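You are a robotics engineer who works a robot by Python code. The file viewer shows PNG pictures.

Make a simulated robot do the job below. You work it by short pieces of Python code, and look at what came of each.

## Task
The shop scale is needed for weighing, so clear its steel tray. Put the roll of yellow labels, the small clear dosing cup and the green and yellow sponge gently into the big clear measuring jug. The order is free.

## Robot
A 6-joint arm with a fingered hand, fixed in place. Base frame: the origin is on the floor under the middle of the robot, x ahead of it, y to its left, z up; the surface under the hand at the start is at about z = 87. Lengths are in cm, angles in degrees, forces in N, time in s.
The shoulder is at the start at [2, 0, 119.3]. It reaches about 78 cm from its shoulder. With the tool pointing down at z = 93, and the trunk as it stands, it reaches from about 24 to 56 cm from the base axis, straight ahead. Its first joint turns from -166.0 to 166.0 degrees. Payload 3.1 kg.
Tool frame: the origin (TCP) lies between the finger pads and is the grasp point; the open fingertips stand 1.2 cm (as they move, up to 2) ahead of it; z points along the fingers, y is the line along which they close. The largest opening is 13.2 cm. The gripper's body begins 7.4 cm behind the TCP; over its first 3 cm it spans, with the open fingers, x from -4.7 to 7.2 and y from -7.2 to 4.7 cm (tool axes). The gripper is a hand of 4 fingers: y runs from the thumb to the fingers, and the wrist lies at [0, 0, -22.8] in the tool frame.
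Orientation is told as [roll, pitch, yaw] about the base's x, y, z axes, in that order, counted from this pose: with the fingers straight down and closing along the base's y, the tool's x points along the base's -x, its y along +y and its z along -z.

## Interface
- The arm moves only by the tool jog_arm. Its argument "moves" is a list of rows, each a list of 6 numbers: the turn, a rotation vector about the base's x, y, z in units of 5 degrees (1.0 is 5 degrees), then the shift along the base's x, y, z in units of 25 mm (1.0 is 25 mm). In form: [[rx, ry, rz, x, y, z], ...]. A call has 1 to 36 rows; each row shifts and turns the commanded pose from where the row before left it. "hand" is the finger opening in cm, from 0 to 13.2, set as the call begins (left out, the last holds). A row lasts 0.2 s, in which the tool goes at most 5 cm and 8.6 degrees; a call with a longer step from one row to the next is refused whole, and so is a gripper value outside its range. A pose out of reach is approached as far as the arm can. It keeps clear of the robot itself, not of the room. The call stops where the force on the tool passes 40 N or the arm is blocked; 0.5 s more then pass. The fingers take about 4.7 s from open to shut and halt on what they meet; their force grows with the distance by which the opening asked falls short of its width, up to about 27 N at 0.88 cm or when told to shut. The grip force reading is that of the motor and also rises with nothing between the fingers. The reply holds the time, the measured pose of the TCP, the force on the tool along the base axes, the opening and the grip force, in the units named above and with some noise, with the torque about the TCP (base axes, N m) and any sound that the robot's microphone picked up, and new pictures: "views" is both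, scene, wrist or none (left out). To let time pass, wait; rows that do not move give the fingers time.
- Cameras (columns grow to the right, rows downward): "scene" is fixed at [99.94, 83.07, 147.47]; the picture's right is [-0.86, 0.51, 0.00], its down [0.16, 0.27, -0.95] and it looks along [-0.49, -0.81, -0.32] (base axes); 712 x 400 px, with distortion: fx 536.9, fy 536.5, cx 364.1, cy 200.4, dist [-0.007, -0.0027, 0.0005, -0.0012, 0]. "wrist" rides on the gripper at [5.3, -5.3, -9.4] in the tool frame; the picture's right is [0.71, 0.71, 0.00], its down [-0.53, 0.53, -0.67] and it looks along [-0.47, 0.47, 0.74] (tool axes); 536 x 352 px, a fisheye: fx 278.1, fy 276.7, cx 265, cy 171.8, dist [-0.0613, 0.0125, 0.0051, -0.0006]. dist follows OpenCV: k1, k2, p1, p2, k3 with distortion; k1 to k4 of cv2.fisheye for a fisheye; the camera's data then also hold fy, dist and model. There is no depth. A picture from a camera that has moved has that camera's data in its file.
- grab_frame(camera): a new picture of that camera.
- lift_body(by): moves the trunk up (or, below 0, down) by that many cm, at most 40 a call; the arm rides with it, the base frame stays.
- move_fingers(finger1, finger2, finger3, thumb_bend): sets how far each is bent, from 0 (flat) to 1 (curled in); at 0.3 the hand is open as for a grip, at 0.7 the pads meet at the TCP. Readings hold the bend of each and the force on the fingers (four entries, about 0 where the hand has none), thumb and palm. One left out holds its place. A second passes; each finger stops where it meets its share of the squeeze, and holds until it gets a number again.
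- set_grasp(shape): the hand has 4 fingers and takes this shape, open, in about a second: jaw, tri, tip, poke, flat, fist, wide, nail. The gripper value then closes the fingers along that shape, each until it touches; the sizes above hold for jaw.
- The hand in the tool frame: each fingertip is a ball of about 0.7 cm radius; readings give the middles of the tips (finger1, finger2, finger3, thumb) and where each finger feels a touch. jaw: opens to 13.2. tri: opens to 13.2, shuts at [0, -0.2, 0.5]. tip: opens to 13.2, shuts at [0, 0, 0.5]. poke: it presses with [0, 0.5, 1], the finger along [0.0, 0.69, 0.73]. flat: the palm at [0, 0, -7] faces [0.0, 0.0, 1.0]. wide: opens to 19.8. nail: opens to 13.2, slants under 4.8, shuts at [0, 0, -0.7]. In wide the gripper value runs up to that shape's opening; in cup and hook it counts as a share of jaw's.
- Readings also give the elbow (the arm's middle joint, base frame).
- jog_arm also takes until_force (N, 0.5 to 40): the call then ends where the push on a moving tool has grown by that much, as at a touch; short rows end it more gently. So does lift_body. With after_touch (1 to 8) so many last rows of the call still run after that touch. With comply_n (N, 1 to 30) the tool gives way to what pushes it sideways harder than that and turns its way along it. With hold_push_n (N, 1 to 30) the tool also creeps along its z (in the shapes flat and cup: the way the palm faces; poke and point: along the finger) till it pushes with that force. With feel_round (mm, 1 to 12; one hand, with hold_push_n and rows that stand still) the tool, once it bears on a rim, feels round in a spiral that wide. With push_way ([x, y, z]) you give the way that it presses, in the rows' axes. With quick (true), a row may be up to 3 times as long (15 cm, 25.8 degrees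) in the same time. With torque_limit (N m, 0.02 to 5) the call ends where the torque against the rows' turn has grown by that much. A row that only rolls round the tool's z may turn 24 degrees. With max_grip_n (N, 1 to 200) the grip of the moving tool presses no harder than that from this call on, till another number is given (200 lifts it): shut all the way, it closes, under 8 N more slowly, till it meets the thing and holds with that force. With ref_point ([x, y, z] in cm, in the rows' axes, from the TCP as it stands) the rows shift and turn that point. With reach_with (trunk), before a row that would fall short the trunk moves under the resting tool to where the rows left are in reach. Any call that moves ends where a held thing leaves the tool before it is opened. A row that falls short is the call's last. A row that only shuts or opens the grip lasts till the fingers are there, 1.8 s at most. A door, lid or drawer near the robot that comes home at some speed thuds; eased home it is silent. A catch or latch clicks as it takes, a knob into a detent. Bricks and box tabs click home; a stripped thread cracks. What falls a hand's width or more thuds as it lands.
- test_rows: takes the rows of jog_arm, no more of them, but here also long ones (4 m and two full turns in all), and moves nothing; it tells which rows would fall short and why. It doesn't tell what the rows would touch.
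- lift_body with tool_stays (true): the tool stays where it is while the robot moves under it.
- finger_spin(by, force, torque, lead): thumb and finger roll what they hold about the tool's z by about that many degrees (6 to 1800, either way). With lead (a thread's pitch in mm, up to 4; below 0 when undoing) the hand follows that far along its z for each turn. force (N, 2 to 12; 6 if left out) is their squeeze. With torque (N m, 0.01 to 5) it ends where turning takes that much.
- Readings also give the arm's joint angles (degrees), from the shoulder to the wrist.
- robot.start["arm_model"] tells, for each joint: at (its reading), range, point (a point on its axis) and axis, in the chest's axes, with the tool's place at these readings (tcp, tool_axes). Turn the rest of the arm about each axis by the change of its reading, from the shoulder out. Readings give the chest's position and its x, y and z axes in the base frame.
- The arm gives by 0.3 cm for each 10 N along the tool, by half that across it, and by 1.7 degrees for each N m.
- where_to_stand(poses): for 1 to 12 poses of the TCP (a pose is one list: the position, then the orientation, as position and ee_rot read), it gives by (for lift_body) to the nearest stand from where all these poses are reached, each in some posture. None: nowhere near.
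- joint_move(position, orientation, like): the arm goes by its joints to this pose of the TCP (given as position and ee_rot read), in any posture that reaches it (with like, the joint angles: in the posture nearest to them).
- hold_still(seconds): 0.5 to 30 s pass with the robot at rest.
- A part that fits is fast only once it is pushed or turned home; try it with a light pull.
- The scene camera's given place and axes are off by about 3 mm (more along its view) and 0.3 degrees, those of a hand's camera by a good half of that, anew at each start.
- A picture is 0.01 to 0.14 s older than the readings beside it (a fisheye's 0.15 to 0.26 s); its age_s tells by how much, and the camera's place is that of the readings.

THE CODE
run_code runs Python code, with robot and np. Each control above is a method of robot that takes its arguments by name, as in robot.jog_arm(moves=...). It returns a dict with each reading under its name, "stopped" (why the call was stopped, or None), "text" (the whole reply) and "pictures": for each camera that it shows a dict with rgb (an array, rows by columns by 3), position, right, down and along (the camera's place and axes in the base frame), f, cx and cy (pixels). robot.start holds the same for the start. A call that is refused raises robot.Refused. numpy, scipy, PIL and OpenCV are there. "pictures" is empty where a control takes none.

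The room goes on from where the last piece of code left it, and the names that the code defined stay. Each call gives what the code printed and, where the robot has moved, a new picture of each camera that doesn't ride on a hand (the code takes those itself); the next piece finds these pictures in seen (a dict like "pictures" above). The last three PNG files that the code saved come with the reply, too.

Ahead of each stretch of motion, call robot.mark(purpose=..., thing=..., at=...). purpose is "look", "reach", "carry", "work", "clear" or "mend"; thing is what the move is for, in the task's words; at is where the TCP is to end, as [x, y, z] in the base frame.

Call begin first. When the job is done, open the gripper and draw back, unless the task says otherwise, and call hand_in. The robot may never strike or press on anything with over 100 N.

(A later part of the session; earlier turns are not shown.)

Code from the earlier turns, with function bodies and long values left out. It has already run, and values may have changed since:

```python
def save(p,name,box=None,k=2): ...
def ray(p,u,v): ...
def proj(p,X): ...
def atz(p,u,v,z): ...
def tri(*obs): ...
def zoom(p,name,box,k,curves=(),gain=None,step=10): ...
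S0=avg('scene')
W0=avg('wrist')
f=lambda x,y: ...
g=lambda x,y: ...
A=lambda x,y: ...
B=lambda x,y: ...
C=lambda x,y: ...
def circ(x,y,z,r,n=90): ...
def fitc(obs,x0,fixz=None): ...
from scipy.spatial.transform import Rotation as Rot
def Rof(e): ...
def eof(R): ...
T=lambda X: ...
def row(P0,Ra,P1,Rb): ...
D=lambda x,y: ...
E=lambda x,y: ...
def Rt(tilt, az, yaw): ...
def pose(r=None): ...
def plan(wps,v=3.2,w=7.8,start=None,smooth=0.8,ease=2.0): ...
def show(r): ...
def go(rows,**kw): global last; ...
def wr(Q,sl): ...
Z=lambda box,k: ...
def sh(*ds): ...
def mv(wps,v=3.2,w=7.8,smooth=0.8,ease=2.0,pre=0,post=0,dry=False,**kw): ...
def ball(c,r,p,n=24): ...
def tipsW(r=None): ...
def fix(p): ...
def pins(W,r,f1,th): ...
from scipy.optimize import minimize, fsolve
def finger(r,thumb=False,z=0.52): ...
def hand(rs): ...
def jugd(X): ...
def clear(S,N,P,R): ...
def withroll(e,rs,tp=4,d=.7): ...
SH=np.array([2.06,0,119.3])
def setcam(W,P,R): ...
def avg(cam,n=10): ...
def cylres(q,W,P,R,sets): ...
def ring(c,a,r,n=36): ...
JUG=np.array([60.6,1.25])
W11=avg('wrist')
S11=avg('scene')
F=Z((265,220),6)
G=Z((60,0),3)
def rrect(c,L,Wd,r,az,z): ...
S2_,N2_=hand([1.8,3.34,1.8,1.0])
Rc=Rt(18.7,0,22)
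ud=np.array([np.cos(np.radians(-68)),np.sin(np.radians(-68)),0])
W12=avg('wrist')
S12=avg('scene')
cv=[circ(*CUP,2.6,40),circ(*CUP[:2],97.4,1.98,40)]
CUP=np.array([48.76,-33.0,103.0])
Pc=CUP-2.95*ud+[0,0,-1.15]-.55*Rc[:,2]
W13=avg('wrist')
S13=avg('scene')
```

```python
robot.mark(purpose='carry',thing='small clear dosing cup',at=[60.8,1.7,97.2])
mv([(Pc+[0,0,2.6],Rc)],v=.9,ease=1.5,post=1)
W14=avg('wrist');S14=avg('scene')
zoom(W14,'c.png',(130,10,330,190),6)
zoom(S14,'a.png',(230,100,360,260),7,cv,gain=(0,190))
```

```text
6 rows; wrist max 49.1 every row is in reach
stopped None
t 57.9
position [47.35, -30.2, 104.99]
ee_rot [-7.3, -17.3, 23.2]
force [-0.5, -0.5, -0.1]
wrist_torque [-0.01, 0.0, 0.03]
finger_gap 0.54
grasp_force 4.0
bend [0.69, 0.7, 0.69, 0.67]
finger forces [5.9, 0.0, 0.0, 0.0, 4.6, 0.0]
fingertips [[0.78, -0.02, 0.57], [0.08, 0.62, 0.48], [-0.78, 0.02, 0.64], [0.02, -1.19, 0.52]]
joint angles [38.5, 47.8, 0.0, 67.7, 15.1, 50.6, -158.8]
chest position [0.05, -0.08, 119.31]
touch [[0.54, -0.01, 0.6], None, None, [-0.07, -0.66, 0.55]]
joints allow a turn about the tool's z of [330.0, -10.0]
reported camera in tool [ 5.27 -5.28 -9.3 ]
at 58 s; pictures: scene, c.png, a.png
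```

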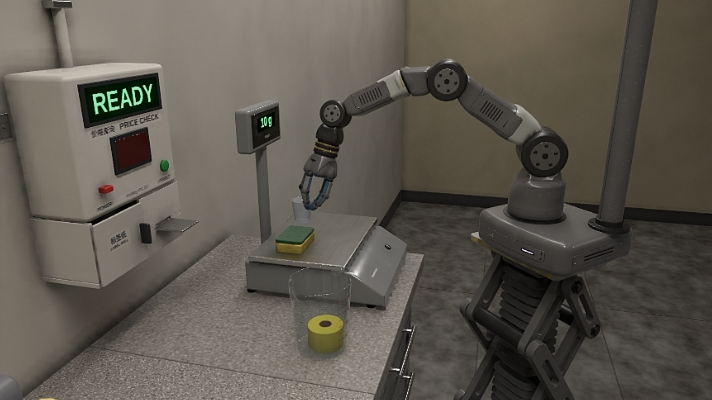

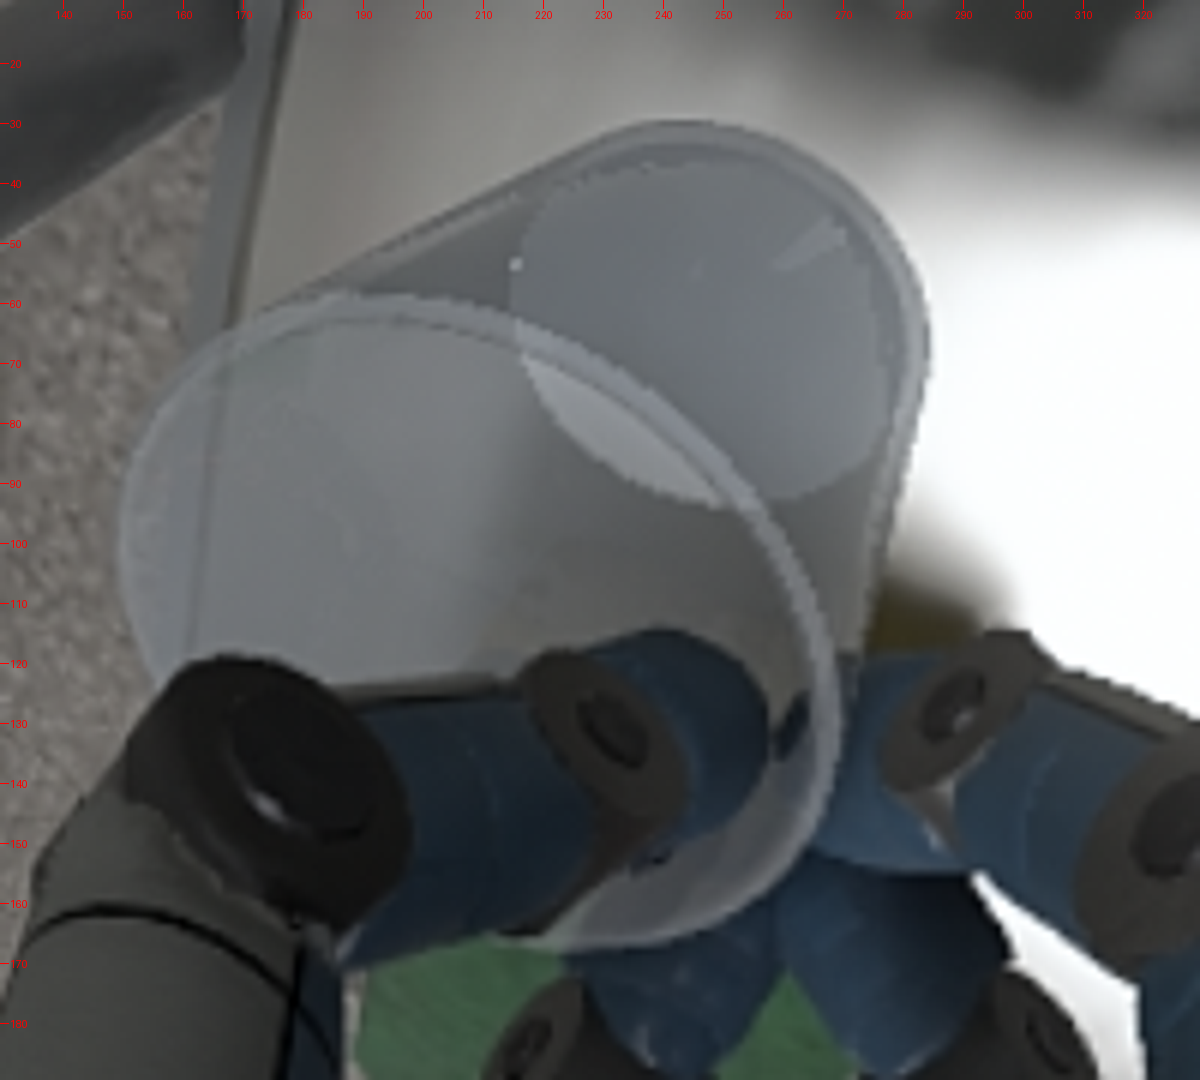

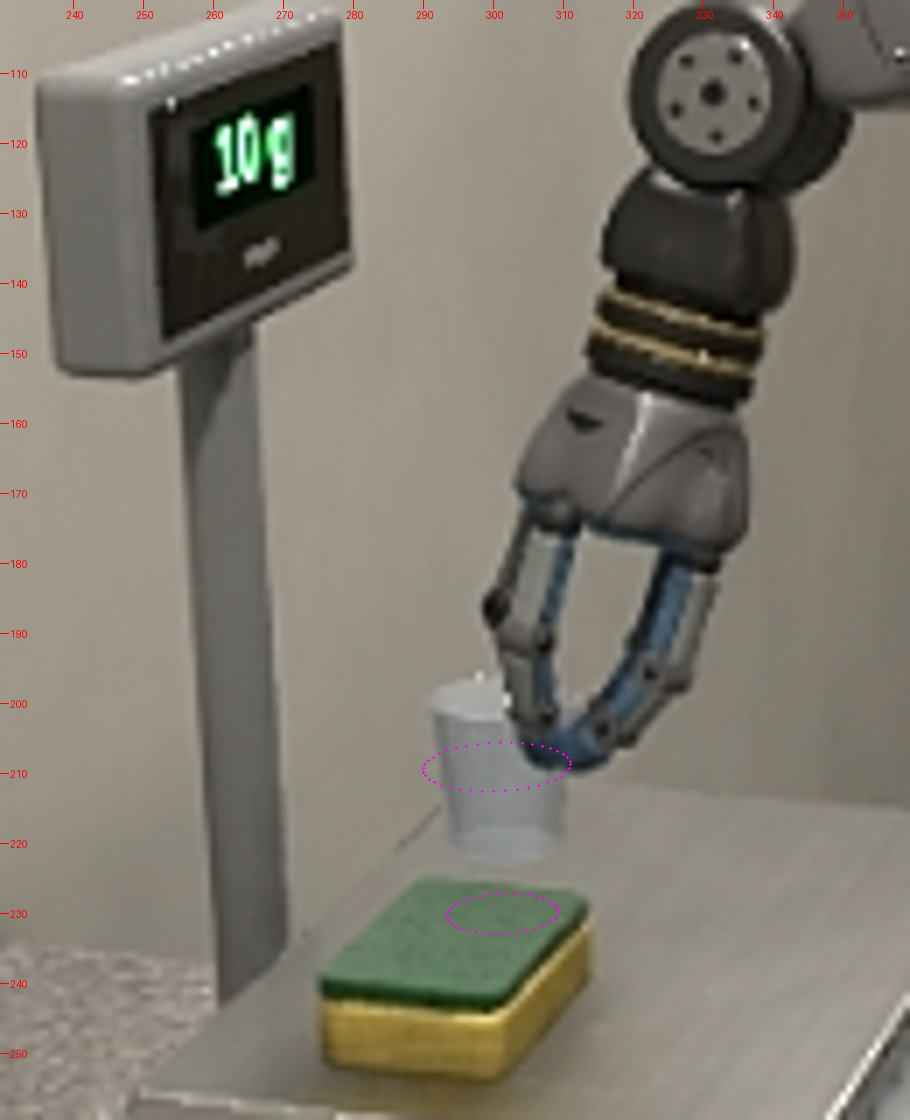

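```python
P13,R13=np.array([47.4,-30.41,102.49]),Rof([-7.2,-17.3,23.2])
cupT=(np.vstack([circ(48.68,-33.0,102.95,2.65,36),circ(48.75,-32.95,97.4,1.98,36)])-P13)@R13
S,N=hand([.78,.65,.78,1.2]);S=np.vstack([S,np.c_[cupT,np.zeros(72)]]);N=N+['cu']*72
mv([([48.2,-28.5,109.2],Rt(18.7,-3,19)),([55.5,-12,109.6],Rt(20,-26,-4)),([60.0,1.8,108.2],Rt(21,-45,-25))],v=2.8,post=1)
W15=avg('wrist');S15=avg('scene')
P,R=pose()
cv=[circ(*JUG,101.35,5.9),circ(59.8,1.35,92,3.42,50),circ(*JUG,87.3,4.8),cupT@R.T+P]
zoom(W15,'c.png',(100,0,440,280),4,cv)
zoom(S15,'a.png',(265,190,385,370),7,cv,gain=(0,190))
```

```text
17 rows; wrist max 53.7 every row is in reach
stopped None
t 61.8
position [59.89, 2.15, 108.09]
ee_rot [-7.5, -19.7, -23.5]
force [-0.8, 0.2, -0.6]
wrist_torque [0.01, -0.01, 0.03]
finger_gap 0.54
grasp_force 3.6
bend [0.69, 0.7, 0.69, 0.67]
finger forces [6.0, 0.0, 0.1, 0.1, 4.5, 0.1]
fingertips [[0.78, -0.02, 0.57], [0.08, 0.62, 0.48], [-0.78, 0.02, 0.64], [0.02, -1.19, 0.52]]
joint angles [-8.5, 59.3, 0.0, 39.7, -17.9, 69.0, -52.0]
chest position [0.2, 0.08, 119.22]
touch [[0.56, -0.11, 0.59], None, None, [0.03, -0.63, 0.49]]
joints allow a turn about the tool's z of [220.0, -120.0]
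reported camera in tool [ 5.17 -5.34 -9.22]
at 62 s; pictures: scene, c.png, a.png
```

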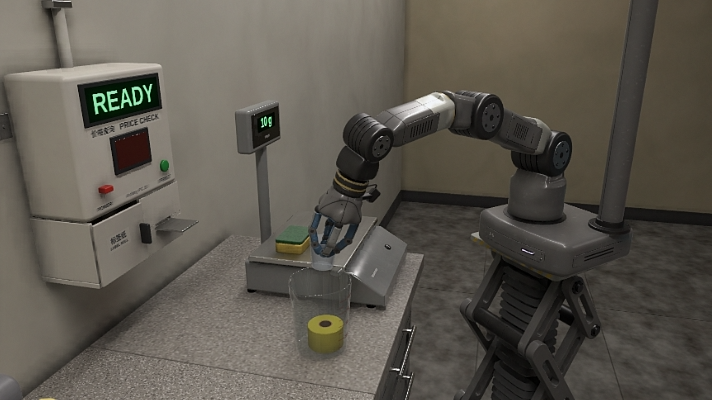

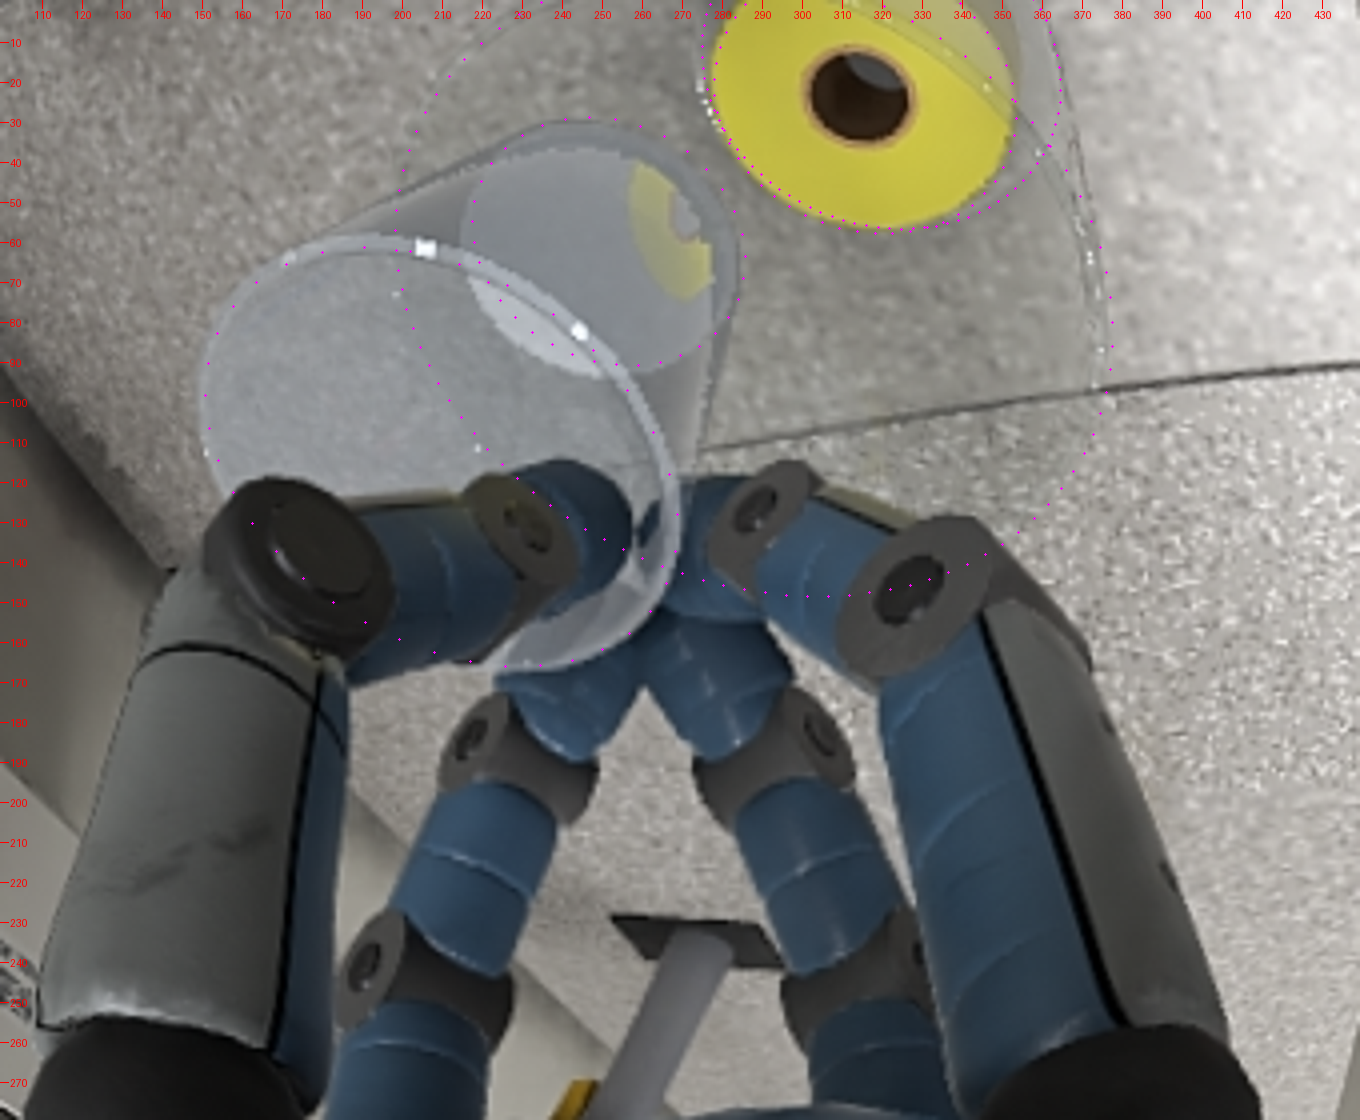

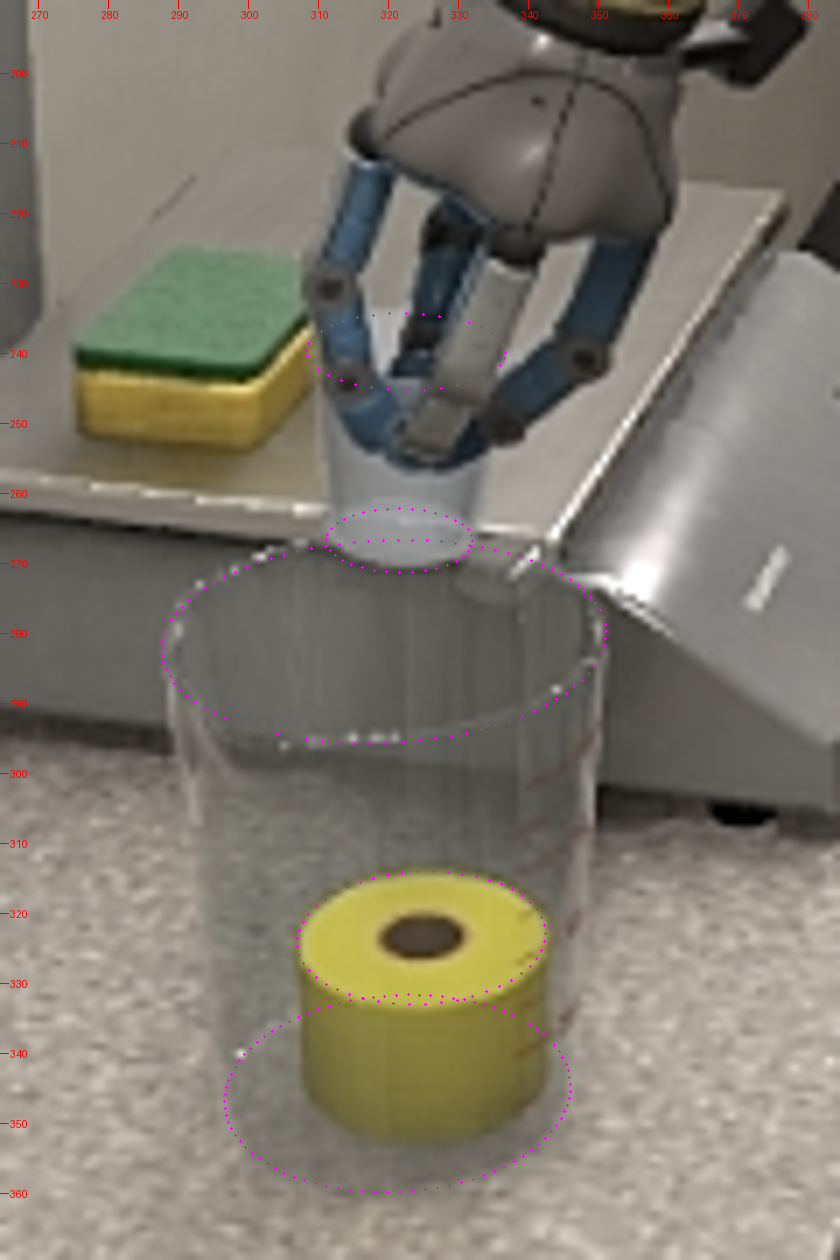

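```python
JUG=np.array([60.6,1.15])
Rq=Rt(18.7,-49,-27); X=cupT@Rq.T
Pq=np.r_[np.array([59.44,-1.1])-X[:36,:2].mean(0),92.05-X[36:,2].min()]
print(Pq,clear(S,N,Pq,Rq)[1])
Q,sl=mv([(Pq+[0,.15,3.5],Rq),(Pq+[0,.05,0],Rq)],v=1.3,ease=3,until_force=3,post=1)
W16=avg('wrist');S16=avg('scene')
P,R=pose(); X=cupT@R.T+P; print(X[:36].mean(0),X[36:].mean(0),clear(S,N,P,R)[1])
cv=[circ(*JUG,101.35,5.9),circ(59.8,1.35,92,3.42,50),X]
zoom(W16,'c.png',(100,0,440,280),4,cv)
zoom(S16,'a.png',(275,230,375,370),8,cv[:1],gain=(0,190))
```

```text
[60.55980553  1.5629651  97.13966472] {'f1': -0.42, 'f2': 0.32, 'f3': 2.7, 'f4': 1.57, 'pa': 1.33, 'br': 4.73, 'ca': 4.66, 'cu': 0.3}
13 rows; wrist max 54.2 every row is in reach
stopped None
t 67.4
position [60.56, 1.73, 97.17]
ee_rot [-7.6, -17.5, -25.4]
force [0.7, -0.2, 0.9]
wrist_torque [0.06, 0.07, 0.02]
finger_gap 0.54
grasp_force 3.5
bend [0.69, 0.7, 0.69, 0.67]
finger forces [6.9, 0.1, 0.0, 0.1, 4.6, 0.1]
fingertips [[0.78, -0.02, 0.57], [0.08, 0.62, 0.48], [-0.78, 0.02, 0.64], [0.02, -1.19, 0.52]]
joint angles [-7.7, 73.0, 0.0, 35.2, -17.9, 62.2, -48.5]
chest position [0.2, 0.06, 119.22]
touch [[0.5, -0.12, 0.56], None, None, [-0.03, -0.63, 0.47]]
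joints allow a turn about the tool's z of [220.0, -120.0]
reported camera in tool [ 5.24 -5.22 -9.34]
[59.45797833 -0.937114   97.64974071] [59.54333259 -0.99844081 92.10006922] {'f1': -0.53, 'f2': 0.12, 'f3': 2.71, 'f4': 1.7, 'pa': 1.41, 'br': 4.76, 'ca': 4.69, 'cu': 0.46}
at 67 s; pictures: scene, c.png, a.png
```

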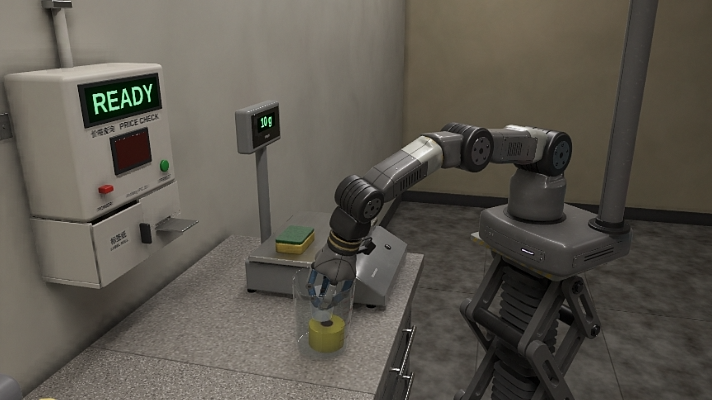

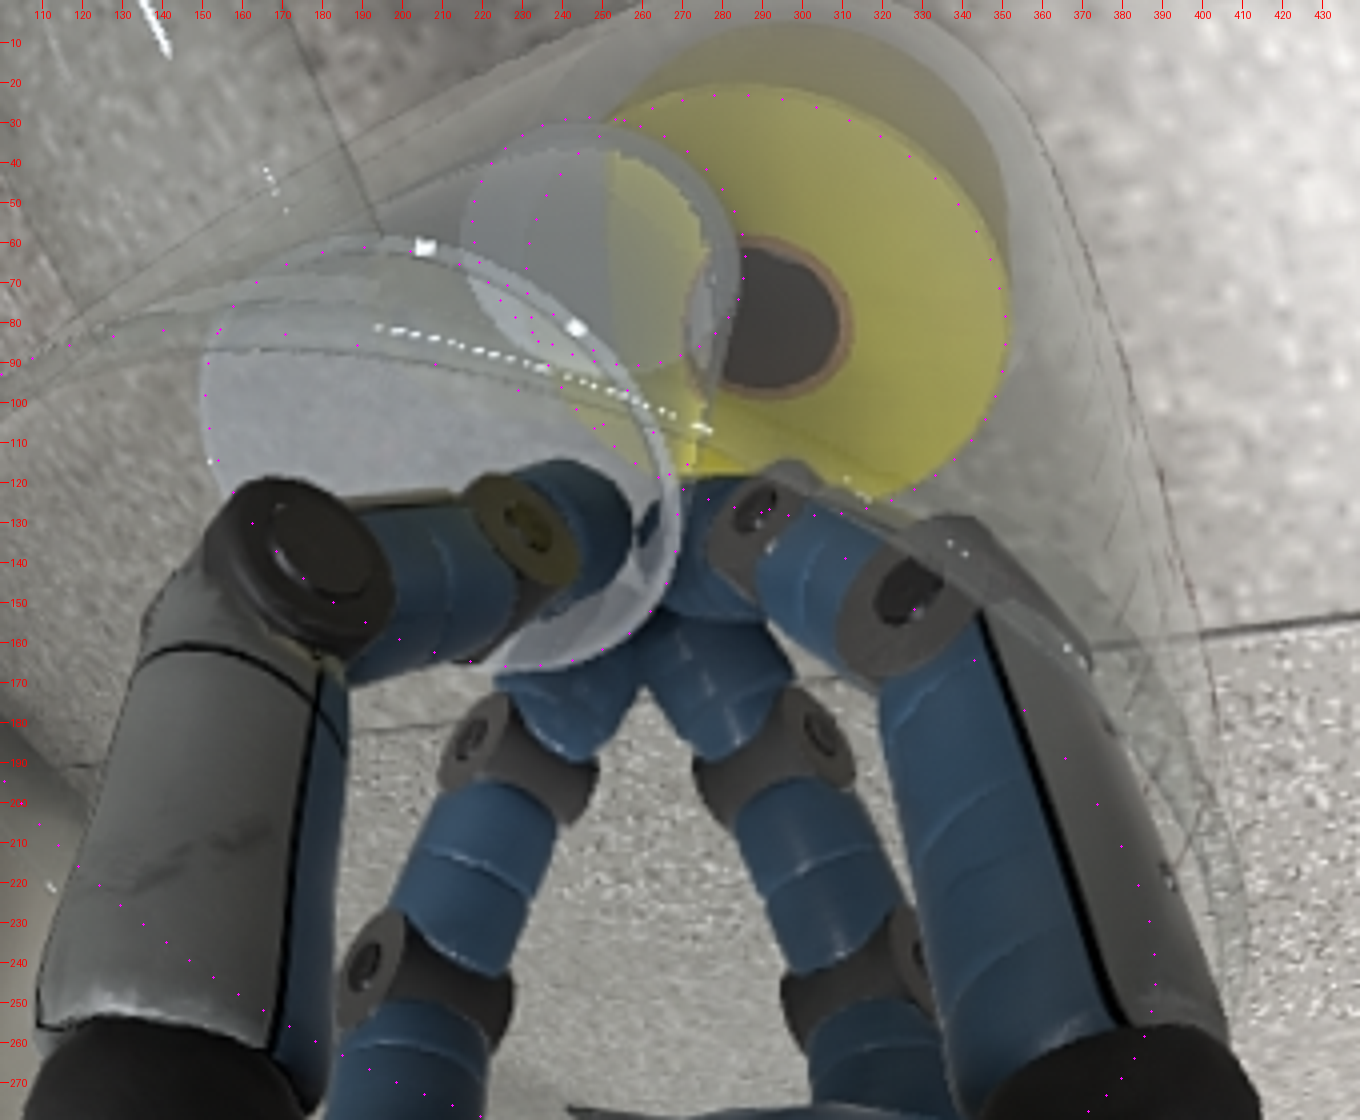

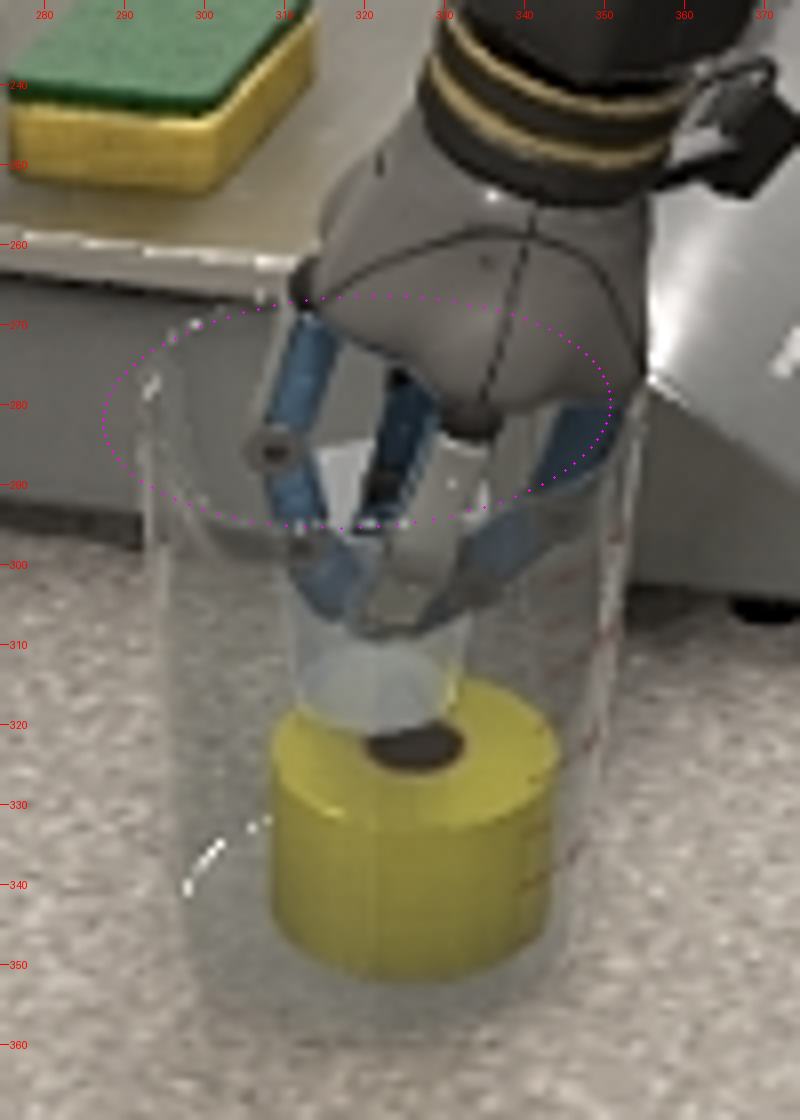

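```python
ROLL=np.array([59.8,1.35])
def ps2(q):
    R=Rt(np.hypot(q[2],q[3]),np.degrees(np.arctan2(q[3],q[2])),q[4])
    z=92.0-(cupT[36:]@R.T)[:,2].min(); return np.array([q[0],q[1],z]),R
def info(q):
    P,R=ps2(q); X=cupT@R.T+P; t=X[:36].mean(0);b=X[36:].mean(0)
    tilt=np.degrees(np.arctan2(np.linalg.norm((t-b)[:2]),5.55))
    return P,R,t,b,tilt,np.linalg.norm(P-22.8*R[:,2]-SH)
uA=np.array([np.cos(np.radians(64)),np.sin(np.radians(64))])
for tmax in (2,4,6,8):
  for cl in (0.25,0.45):
    def cost2(q):
        P,R,t,b,tilt,w=info(q); d,_=clear(S,N,P,R)
        return (b[:2]-JUG)@uA+20*max(0,cl-d[:-72].min())+20*max(0,.15-d[-72:].min())+20*max(0,w-54.25)+2*max(0,tilt-tmax)+20*max(0,np.linalg.norm(b[:2]-ROLL)-2.7)
    best=min((minimize(cost2,np.array([61.1,1.3,14,-11,-20])+np.random.randn(5)*[.3,.2,2,2,8],method='Nelder-Mead',options=dict(maxiter=700)) for _ in range(4)),key=lambda r:r.fun)
    P_,R_,t,b,tilt,w=info(best.x); print(tmax,cl,round(best.fun,2),best.x.round(2),P_.round(2),t.round(2),b.round(2),round(tilt,1),round(w,2),clear(S,N,P_,R_)[1])
```

```text
2 0.25 -2.49 [ 60.85   1.31  12.28 -10.66 -19.38] [60.85  1.31 97.23] [60.11 -1.49 97.63] [60.02 -1.34 92.08] 1.8 54.25 {'f1': 0.25, 'f2': 0.69, 'f3': 2.22, 'f4': 1.57, 'pa': 1.48, 'br': 4.93, 'ca': 4.59, 'cu': 0.15}
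2 0.45 -2.27 [ 61.14   1.34  12.98 -10.11 -18.72] [61.14  1.34 97.26] [60.43 -1.47 97.63] [60.4  -1.28 92.08] 2.0 54.25 {'f1': 0.45, 'f2': 0.68, 'f3': 1.97, 'f4': 1.7, 'pa': 1.47, 'br': 4.86, 'ca': 4.4, 'cu': 0.21}
4 0.25 -2.52 [ 60.72   1.36  11.87  -9.94 -15.49] [60.72  1.36 97.24] [60.17 -1.48 97.66] [59.97 -1.34 92.11] 2.5 54.25 {'f1': 0.25, 'f2': 0.65, 'f3': 2.26, 'f4': 1.59, 'pa': 1.57, 'br': 5.06, 'ca': 4.71, 'cu': 0.17}
4 0.45 -2.38 [ 60.93   1.32  12.33  -9.11 -15.47] [60.93  1.32 97.29] [60.39 -1.53 97.66] [60.23 -1.31 92.12] 2.8 54.25 {'f1': 0.45, 'f2': 0.76, 'f3': 2.08, 'f4': 1.59, 'pa': 1.62, 'br': 5.04, 'ca': 4.6, 'cu': 0.15}
6 0.25 -2.54 [60.44  1.46 10.99 -8.08 -6.18] [60.44  1.46 97.29] [60.37 -1.43 97.72] [59.92 -1.35 92.19] 4.7 54.25 {'f1': 0.25, 'f2': 0.56, 'f3': 2.33, 'f4': 1.64, 'pa': 1.82, 'br': 5.35, 'ca': 4.96, 'cu': 0.25}
6 0.45 -2.39 [ 60.86   1.34  12.16  -8.67 -13.6 ] [60.86  1.34 97.3 ] [60.42 -1.53 97.67] [60.21 -1.32 92.13] 3.1 54.23 {'f1': 0.45, 'f2': 0.77, 'f3': 2.11, 'f4': 1.58, 'pa': 1.68, 'br': 5.1, 'ca': 4.66, 'cu': 0.15}
8 0.25 -2.49 [ 60.81   1.32  12.13 -10.38 -18.76] [60.81  1.32 97.24] [60.1  -1.49 97.64] [59.98 -1.32 92.09] 2.1 54.25 {'f1': 0.25, 'f2': 0.7, 'f3': 2.24, 'f4': 1.56, 'pa': 1.52, 'br': 4.98, 'ca': 4.63, 'cu': 0.15}
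8 0.45 -2.36 [ 60.99   1.31  12.51  -9.45 -17.06] [60.99  1.31 97.28] [60.37 -1.53 97.65] [60.26 -1.31 92.11] 2.5 54.25 {'f1': 0.45, 'f2': 0.77, 'f3': 2.05, 'f4': 1.6, 'pa': 1.58, 'br': 4.98, 'ca': 4.55, 'cu': 0.15}
at 67 s; pictures: none, as the robot has not moved
```

```python
robot.mark(purpose='mend',thing='small clear dosing cup',at=[60.95,1.4,97.3])
Pq,Rq=ps2([60.95,1.46,12.45,-9.2,-16]); Pq[2]=97.3
Q,sl=mv([(Pq,Rq)],v=.3,w=2.5,ease=1,post=2)
W16=avg('wrist');S16=avg('scene')
P,R=pose(); X=cupT@R.T+P; print(X[:36].mean(0),X[36:].mean(0),clear(S,N,P,R)[1])
cv=[circ(*JUG,101.35,5.9),circ(59.8,1.35,92,3.42,50),X]
zoom(W16,'c.png',(100,0,440,280),4,cv)
zoom(S16,'a.png',(275,230,375,370),8,cv,gain=(0,190))
```

```text
8 rows; wrist max 54.2 every row is in reach
stopped None
t 69.0
position [61.16, 1.5, 97.18]
ee_rot [-5.8, -14.7, -15.2]
force [-1.3, 0.5, -0.1]
wrist_torque [0.01, -0.02, 0.0]
finger_gap 0.52
grasp_force 2.6
bend [0.69, 0.7, 0.69, 0.67]
finger forces [5.2, 0.0, 0.0, 0.0, 3.7, 0.1]
fingertips [[0.78, -0.02, 0.57], [0.08, 0.62, 0.48], [-0.78, 0.02, 0.64], [0.02, -1.19, 0.52]]
joint angles [-5.4, 73.6, 0.0, 33.0, -11.9, 62.1, -64.1]
chest position [0.2, 0.07, 119.22]
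mean force [-0.06, 0.23, -0.04]
touch [[0.56, -0.13, 0.6], None, None, [0.01, -0.82, 0.5]]
joints allow a turn about the tool's z of [230.0, -100.0]
reported camera in tool [ 5.36 -5.31 -9.42]
[60.58933502 -1.34339022 97.56415304] [60.46581411 -1.15599862 92.01802584] {'f1': 0.47, 'f2': 0.52, 'f3': 1.88, 'f4': 1.85, 'pa': 1.47, 'br': 4.87, 'ca': 4.35, 'cu': 0.34}
at 69 s; pictures: scene, c.png, a.png
```

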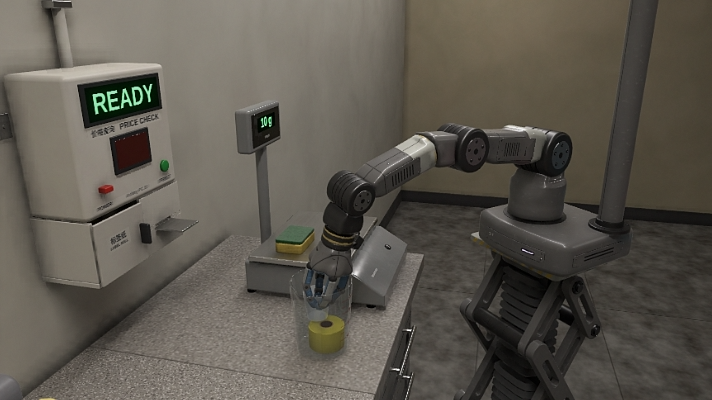

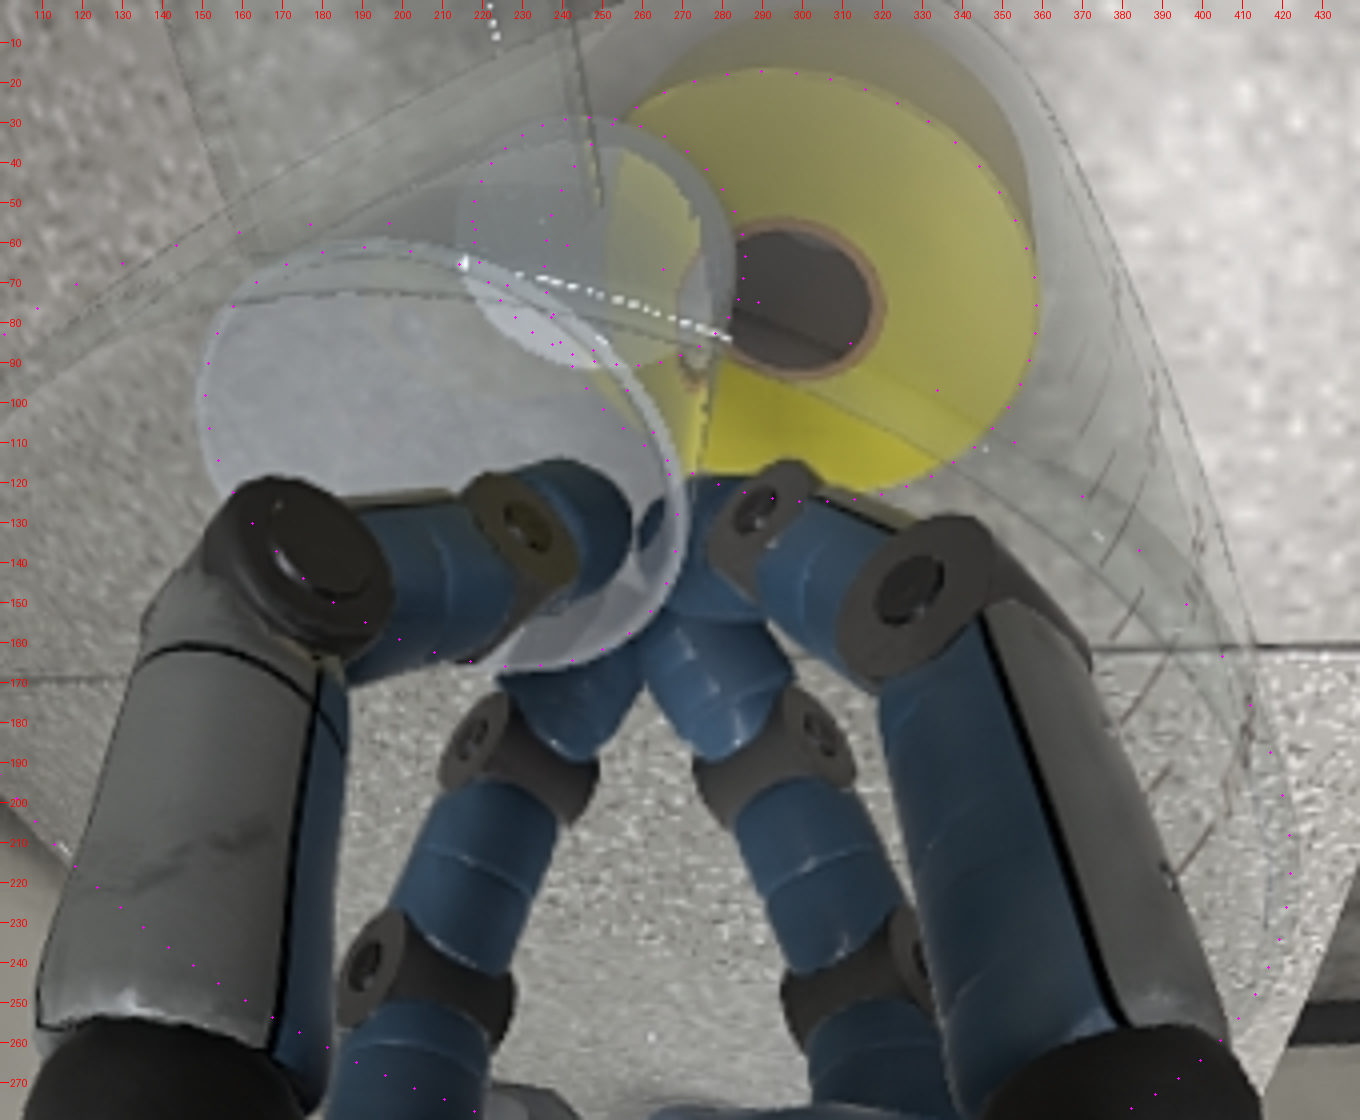

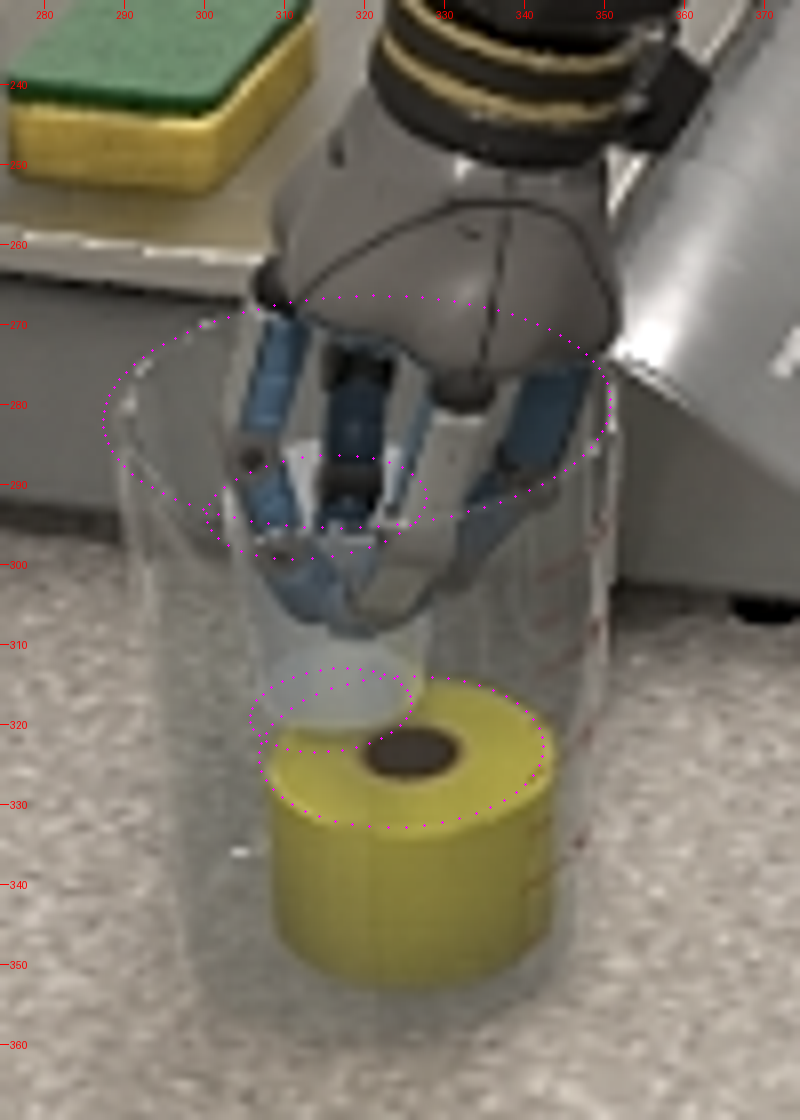

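```python
robot.mark(purpose='clear',thing='small clear dosing cup',at=[60.5,2.0,106])
last=robot.move_fingers(thumb_bend=0.60); show(last)
W17=avg('wrist');S17=avg('scene')
zoom(W17,'c.png',(100,0,440,280),4,cv)
zoom(S17,'a.png',(275,230,375,370),8,cv[:1],gain=(0,190))
```

```text
stopped None
t 70.3
position [61.16, 1.51, 97.19]
ee_rot [-5.8, -14.7, -15.2]
force [-0.7, 1.3, -0.7]
wrist_torque [-0.02, -0.02, 0.02]
finger_gap 0.65
grasp_force 0.1
bend [0.68, 0.7, 0.68, 0.63]
finger forces [0.0, 0.0, 0.0, 0.1, 0.0, 0.0]
fingertips [[0.89, 0.01, 0.56], [0.05, 0.68, 0.53], [-0.87, 0.03, 0.64], [0.0, -1.96, 0.65]]
joint angles [-5.4, 73.5, 0.0, 33.0, -12.0, 62.0, -64.0]
chest position [0.21, 0.07, 119.22]
mean force [0.08, 0.17, -0.11]
reported camera in tool [ 5.36 -5.31 -9.42]
at 70 s; pictures: scene, c.png, a.png
```

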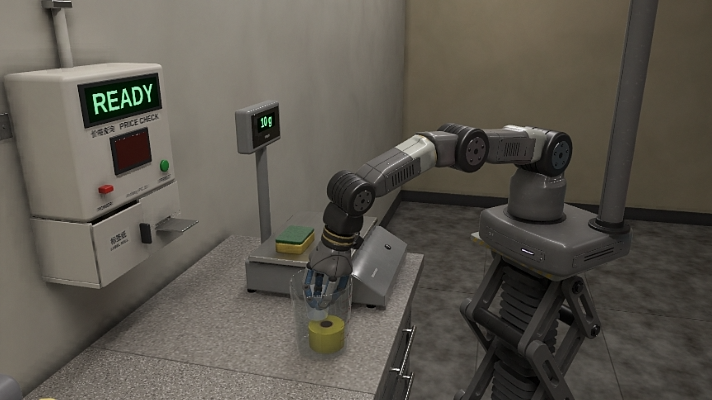

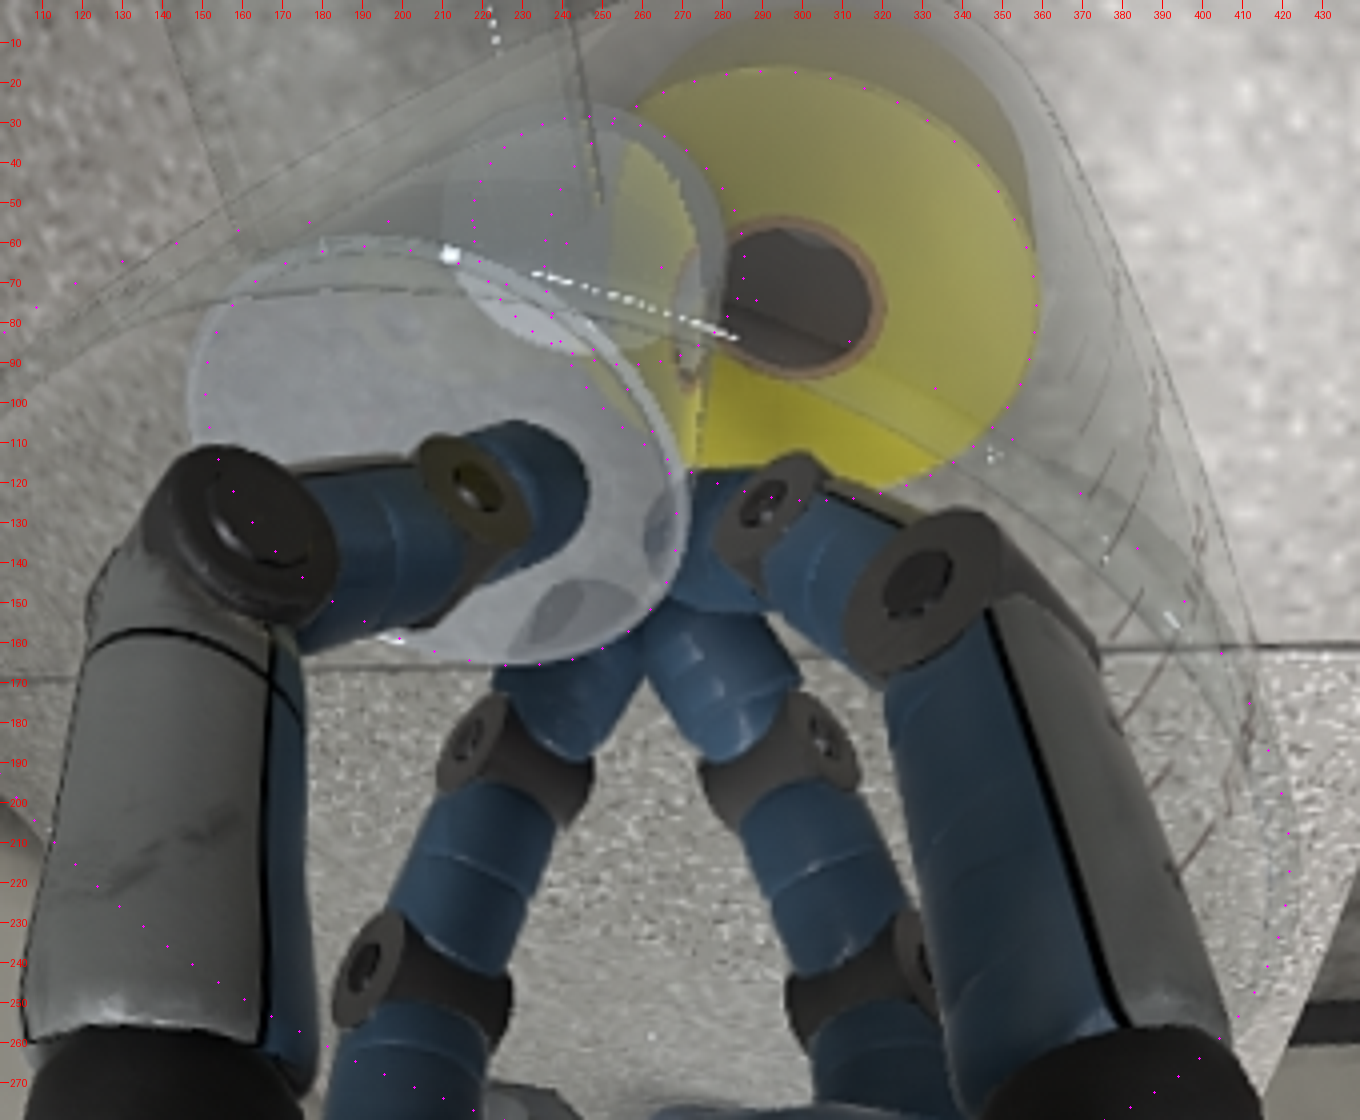

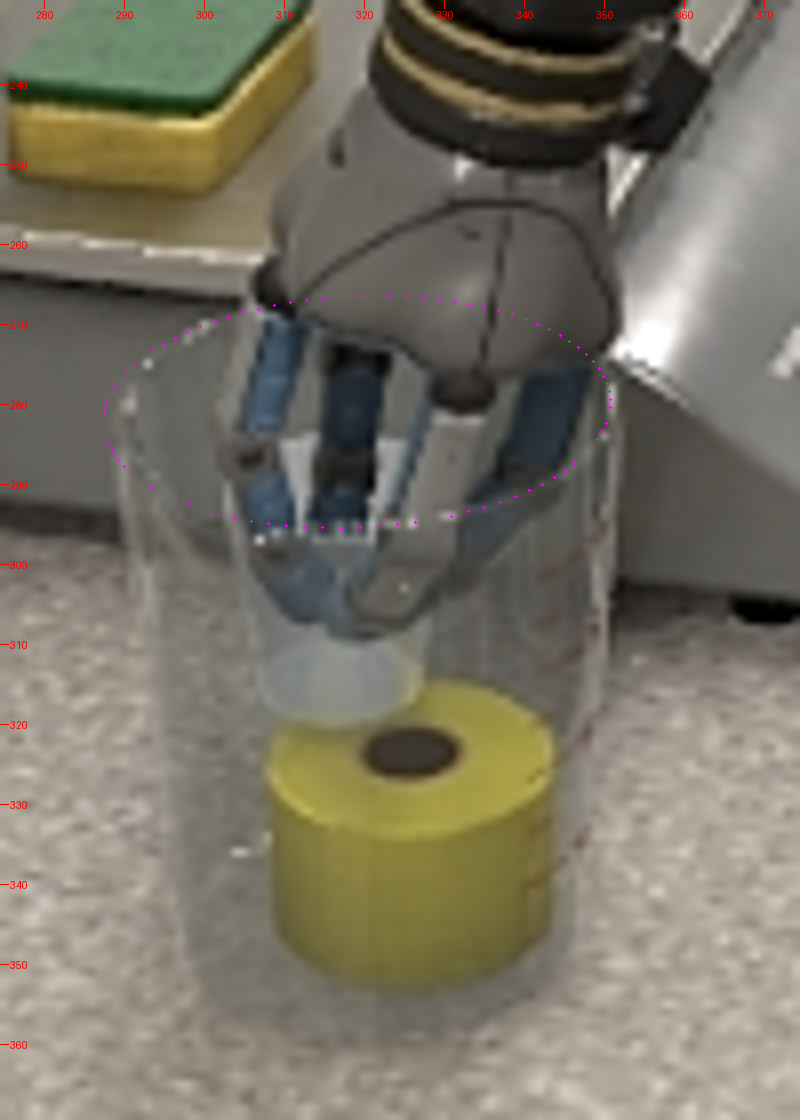

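```python
JUG=np.array([60.45,1.22])
S,N=hand([.89,.68,.87,2.3])
out=[([61.22,1.95,98.1],Rt(14.6,-29,-16)),([60.9,2.0,100.5],Rt(14.6,-27,-16)),([59.2,1.2,106],Rt(16,-15,-18))]
for p,r in [pose()]+out: print(clear(S,N,np.array(p),r)[1],np.linalg.norm(np.array(p)-22.8*r[:,2]-SH).round(2))
def az(a): return np.array([np.cos(np.radians(a)),np.sin(np.radians(a)),0])
SP=np.array([54.25,-24.5]);SAZ=45.5;SL,SW,STOP,SBOT=9.4,6.4,100.6,97.4
def grasp(al,up,hp,rho=2.5):
    R=Rot.from_rotvec(-az(SAZ)*rho,degrees=True).as_matrix()@Rt(al,SAZ,SAZ-90)
    c=np.r_[SP,STOP-hp]-az(SAZ)*(SL/2-up); return c-.55*R[:,2],R
def boxpts():
    return np.array([np.r_[SP,z]+az(SAZ)*u+az(SAZ+90)*v for u in np.linspace(-SL/2,SL/2,5) for v in (-SW/2,SW/2) for z in (STOP,SBOT)])
def place(al,up,hp,A_,lean,inner,zb,side=0,rho=2.5,g=None):
    Pg,Rg=g or grasp(al,up,hp,rho)
    B0=np.stack([az(SAZ),[0,0,-1.],np.cross(az(SAZ),[0,0,-1.])],1)
    l=np.radians(lean); u=-np.cos(l)*np.array([0,0,1.])-np.sin(l)*az(A_); h=np.cos(l)*az(A_)-np.sin(l)*np.array([0,0,1.])
    M=np.stack([u,h,np.cross(u,h)],1)@B0.T
    e0=np.r_[SP,STOP]+az(SAZ)*SL/2; e1=np.r_[JUG,zb]+az(A_)*inner+az(A_+90)*side
    return e1+M@(Pg-e0),M@Rg
for al,up,hp in [(35,1.2,.9),(38,1.1,.85),(42,1.0,.8),(45,.85,.75)]:
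    Pg,Rg=grasp(al,up,hp); a=np.radians(al)
    rl=(up+.8)/np.cos(a); ru=(hp+.8)/np.sin(a)
    S,N=hand([3.9,ru,3.9,rl]); low=((S[:,:3]@Rg.T+Pg)[:,2]-S[:,3]).min()
    X=(boxpts()-Pg)@Rg; S=np.vstack([S,np.c_[X,np.zeros(len(X))]]);N=N+['sp']*len(X)
    print(al,'rl,ru',round(rl,2),round(ru,2),'lowest',low.round(2),'wrist',np.linalg.norm(Pg-22.8*Rg[:,2]-SH).round(2))
    for zb in (94,93.3,92.8,92.3):
        P_,R_=place(al,up,hp,63,4,.7,zb); print('  ',zb,P_.round(1),np.linalg.norm(P_-22.8*R_[:,2]-SH).round(2),clear(S,N,P_,R_)[1])
```

```text
{'f1': 0.58, 'f2': 0.55, 'f3': 1.65, 'f4': 0.99, 'pa': 1.49, 'br': 4.86, 'ca': 4.29} 54.4
{'f1': 0.79, 'f2': 0.51, 'f3': 1.71, 'f4': 1.33, 'pa': 2.51, 'br': 5.68, 'ca': 4.94} 54.35
{'f1': 1.34, 'f2': 1.55, 'f3': 2.68, 'f4': 2.39, 'pa': 4.91, 'br': 8.06, 'ca': 7.2} 54.02
{'f1': 4.52, 'f2': 5.55, 'f3': 6.18, 'f4': 4.3, 'pa': 9, 'br': 9, 'ca': 9} 51.87
35 rl,ru 2.44 2.96 lowest 97.63 wrist 53.61
   94 [ 61.3   2.8 102.5] 53.64 {'f1': 0.74, 'f2': 0.27, 'f3': 0.89, 'f4': 2.68, 'pa': 2.3, 'br': 9, 'ca': 9, 'sp': 0.19}
   93.3 [ 61.3   2.8 101.8] 53.68 {'f1': 0.36, 'f2': -0.06, 'f3': 0.51, 'f4': 2.16, 'pa': 1.64, 'br': 8.68, 'ca': 9, 'sp': 0.15}
   92.8 [ 61.3   2.8 101.3] 53.71 {'f1': 0.02, 'f2': -0.37, 'f3': 0.2, 'f4': 1.84, 'pa': 1.19, 'br': 8.18, 'ca': 9, 'sp': 0.12}
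   92.3 [ 61.3   2.8 100.8] 53.75 {'f1': -0.16, 'f2': -0.53, 'f3': 0.03, 'f4': 1.58, 'pa': 0.79, 'br': 7.68, 'ca': 8.97, 'sp': 0.08}
38 rl,ru 2.41 2.68 lowest 97.59 wrist 53.62
   94 [ 61.2   2.7 102.6] 53.74 {'f1': 0.81, 'f2': 0.57, 'f3': 0.96, 'f4': 2.65, 'pa': 2.83, 'br': 9, 'ca': 9, 'sp': 0.19}
   93.3 [ 61.2   2.7 101.9] 53.77 {'f1': 0.45, 'f2': 0.21, 'f3': 0.61, 'f4': 2.13, 'pa': 2.15, 'br': 9, 'ca': 9, 'sp': 0.15}
   92.8 [ 61.2   2.7 101.4] 53.79 {'f1': 0.13, 'f2': 0.0, 'f3': 0.29, 'f4': 1.81, 'pa': 1.68, 'br': 8.65, 'ca': 9, 'sp': 0.12}
   92.3 [ 61.2   2.7 100.9] 53.81 {'f1': -0.13, 'f2': -0.3, 'f3': 0.06, 'f4': 1.55, 'pa': 1.22, 'br': 8.15, 'ca': 9, 'sp': 0.08}
42 rl,ru 2.42 2.39 lowest 97.5 wrist 53.68
   94 [ 61.2   2.7 102.7] 53.94 {'f1': 0.89, 'f2': 1.01, 'f3': 1.03, 'f4': 2.6, 'pa': 3.49, 'br': 9, 'ca': 9, 'sp': 0.19}
   93.3 [ 61.2   2.7 102. ] 53.95 {'f1': 0.53, 'f2': 0.63, 'f3': 0.69, 'f4': 2.07, 'pa': 2.8, 'br': 9, 'ca': 9, 'sp': 0.15}
   92.8 [ 61.2   2.7 101.5] 53.96 {'f1': 0.23, 'f2': 0.39, 'f3': 0.4, 'f4': 1.74, 'pa': 2.31, 'br': 9, 'ca': 9, 'sp': 0.12}
   92.3 [ 61.2   2.7 101. ] 53.97 {'f1': -0.07, 'f2': 0.15, 'f3': 0.11, 'f4': 1.47, 'pa': 1.83, 'br': 8.72, 'ca': 9, 'sp': 0.08}
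45 rl,ru 2.33 2.19 lowest 97.52 wrist 53.77
   94 [ 61.2   2.7 102.9] 54.13 {'f1': 1.0, 'f2': 1.28, 'f3': 1.14, 'f4': 2.61, 'pa': 4.07, 'br': 9, 'ca': 9, 'sp': 0.19}
   93.3 [ 61.2   2.7 102.2] 54.13 {'f1': 0.62, 'f2': 0.97, 'f3': 0.78, 'f4': 2.08, 'pa': 3.37, 'br': 9, 'ca': 9, 'sp': 0.15}
   92.8 [ 61.2   2.7 101.7] 54.13 {'f1': 0.35, 'f2': 0.72, 'f3': 0.51, 'f4': 1.75, 'pa': 2.88, 'br': 9, 'ca': 9, 'sp': 0.12}
   92.3 [ 61.2   2.7 101.2] 54.13 {'f1': 0.05, 'f2': 0.5, 'f3': 0.21, 'f4': 1.49, 'pa': 2.38, 'br': 9, 'ca': 9, 'sp': 0.08}
at 70 s; pictures: none, as the robot has not moved
```

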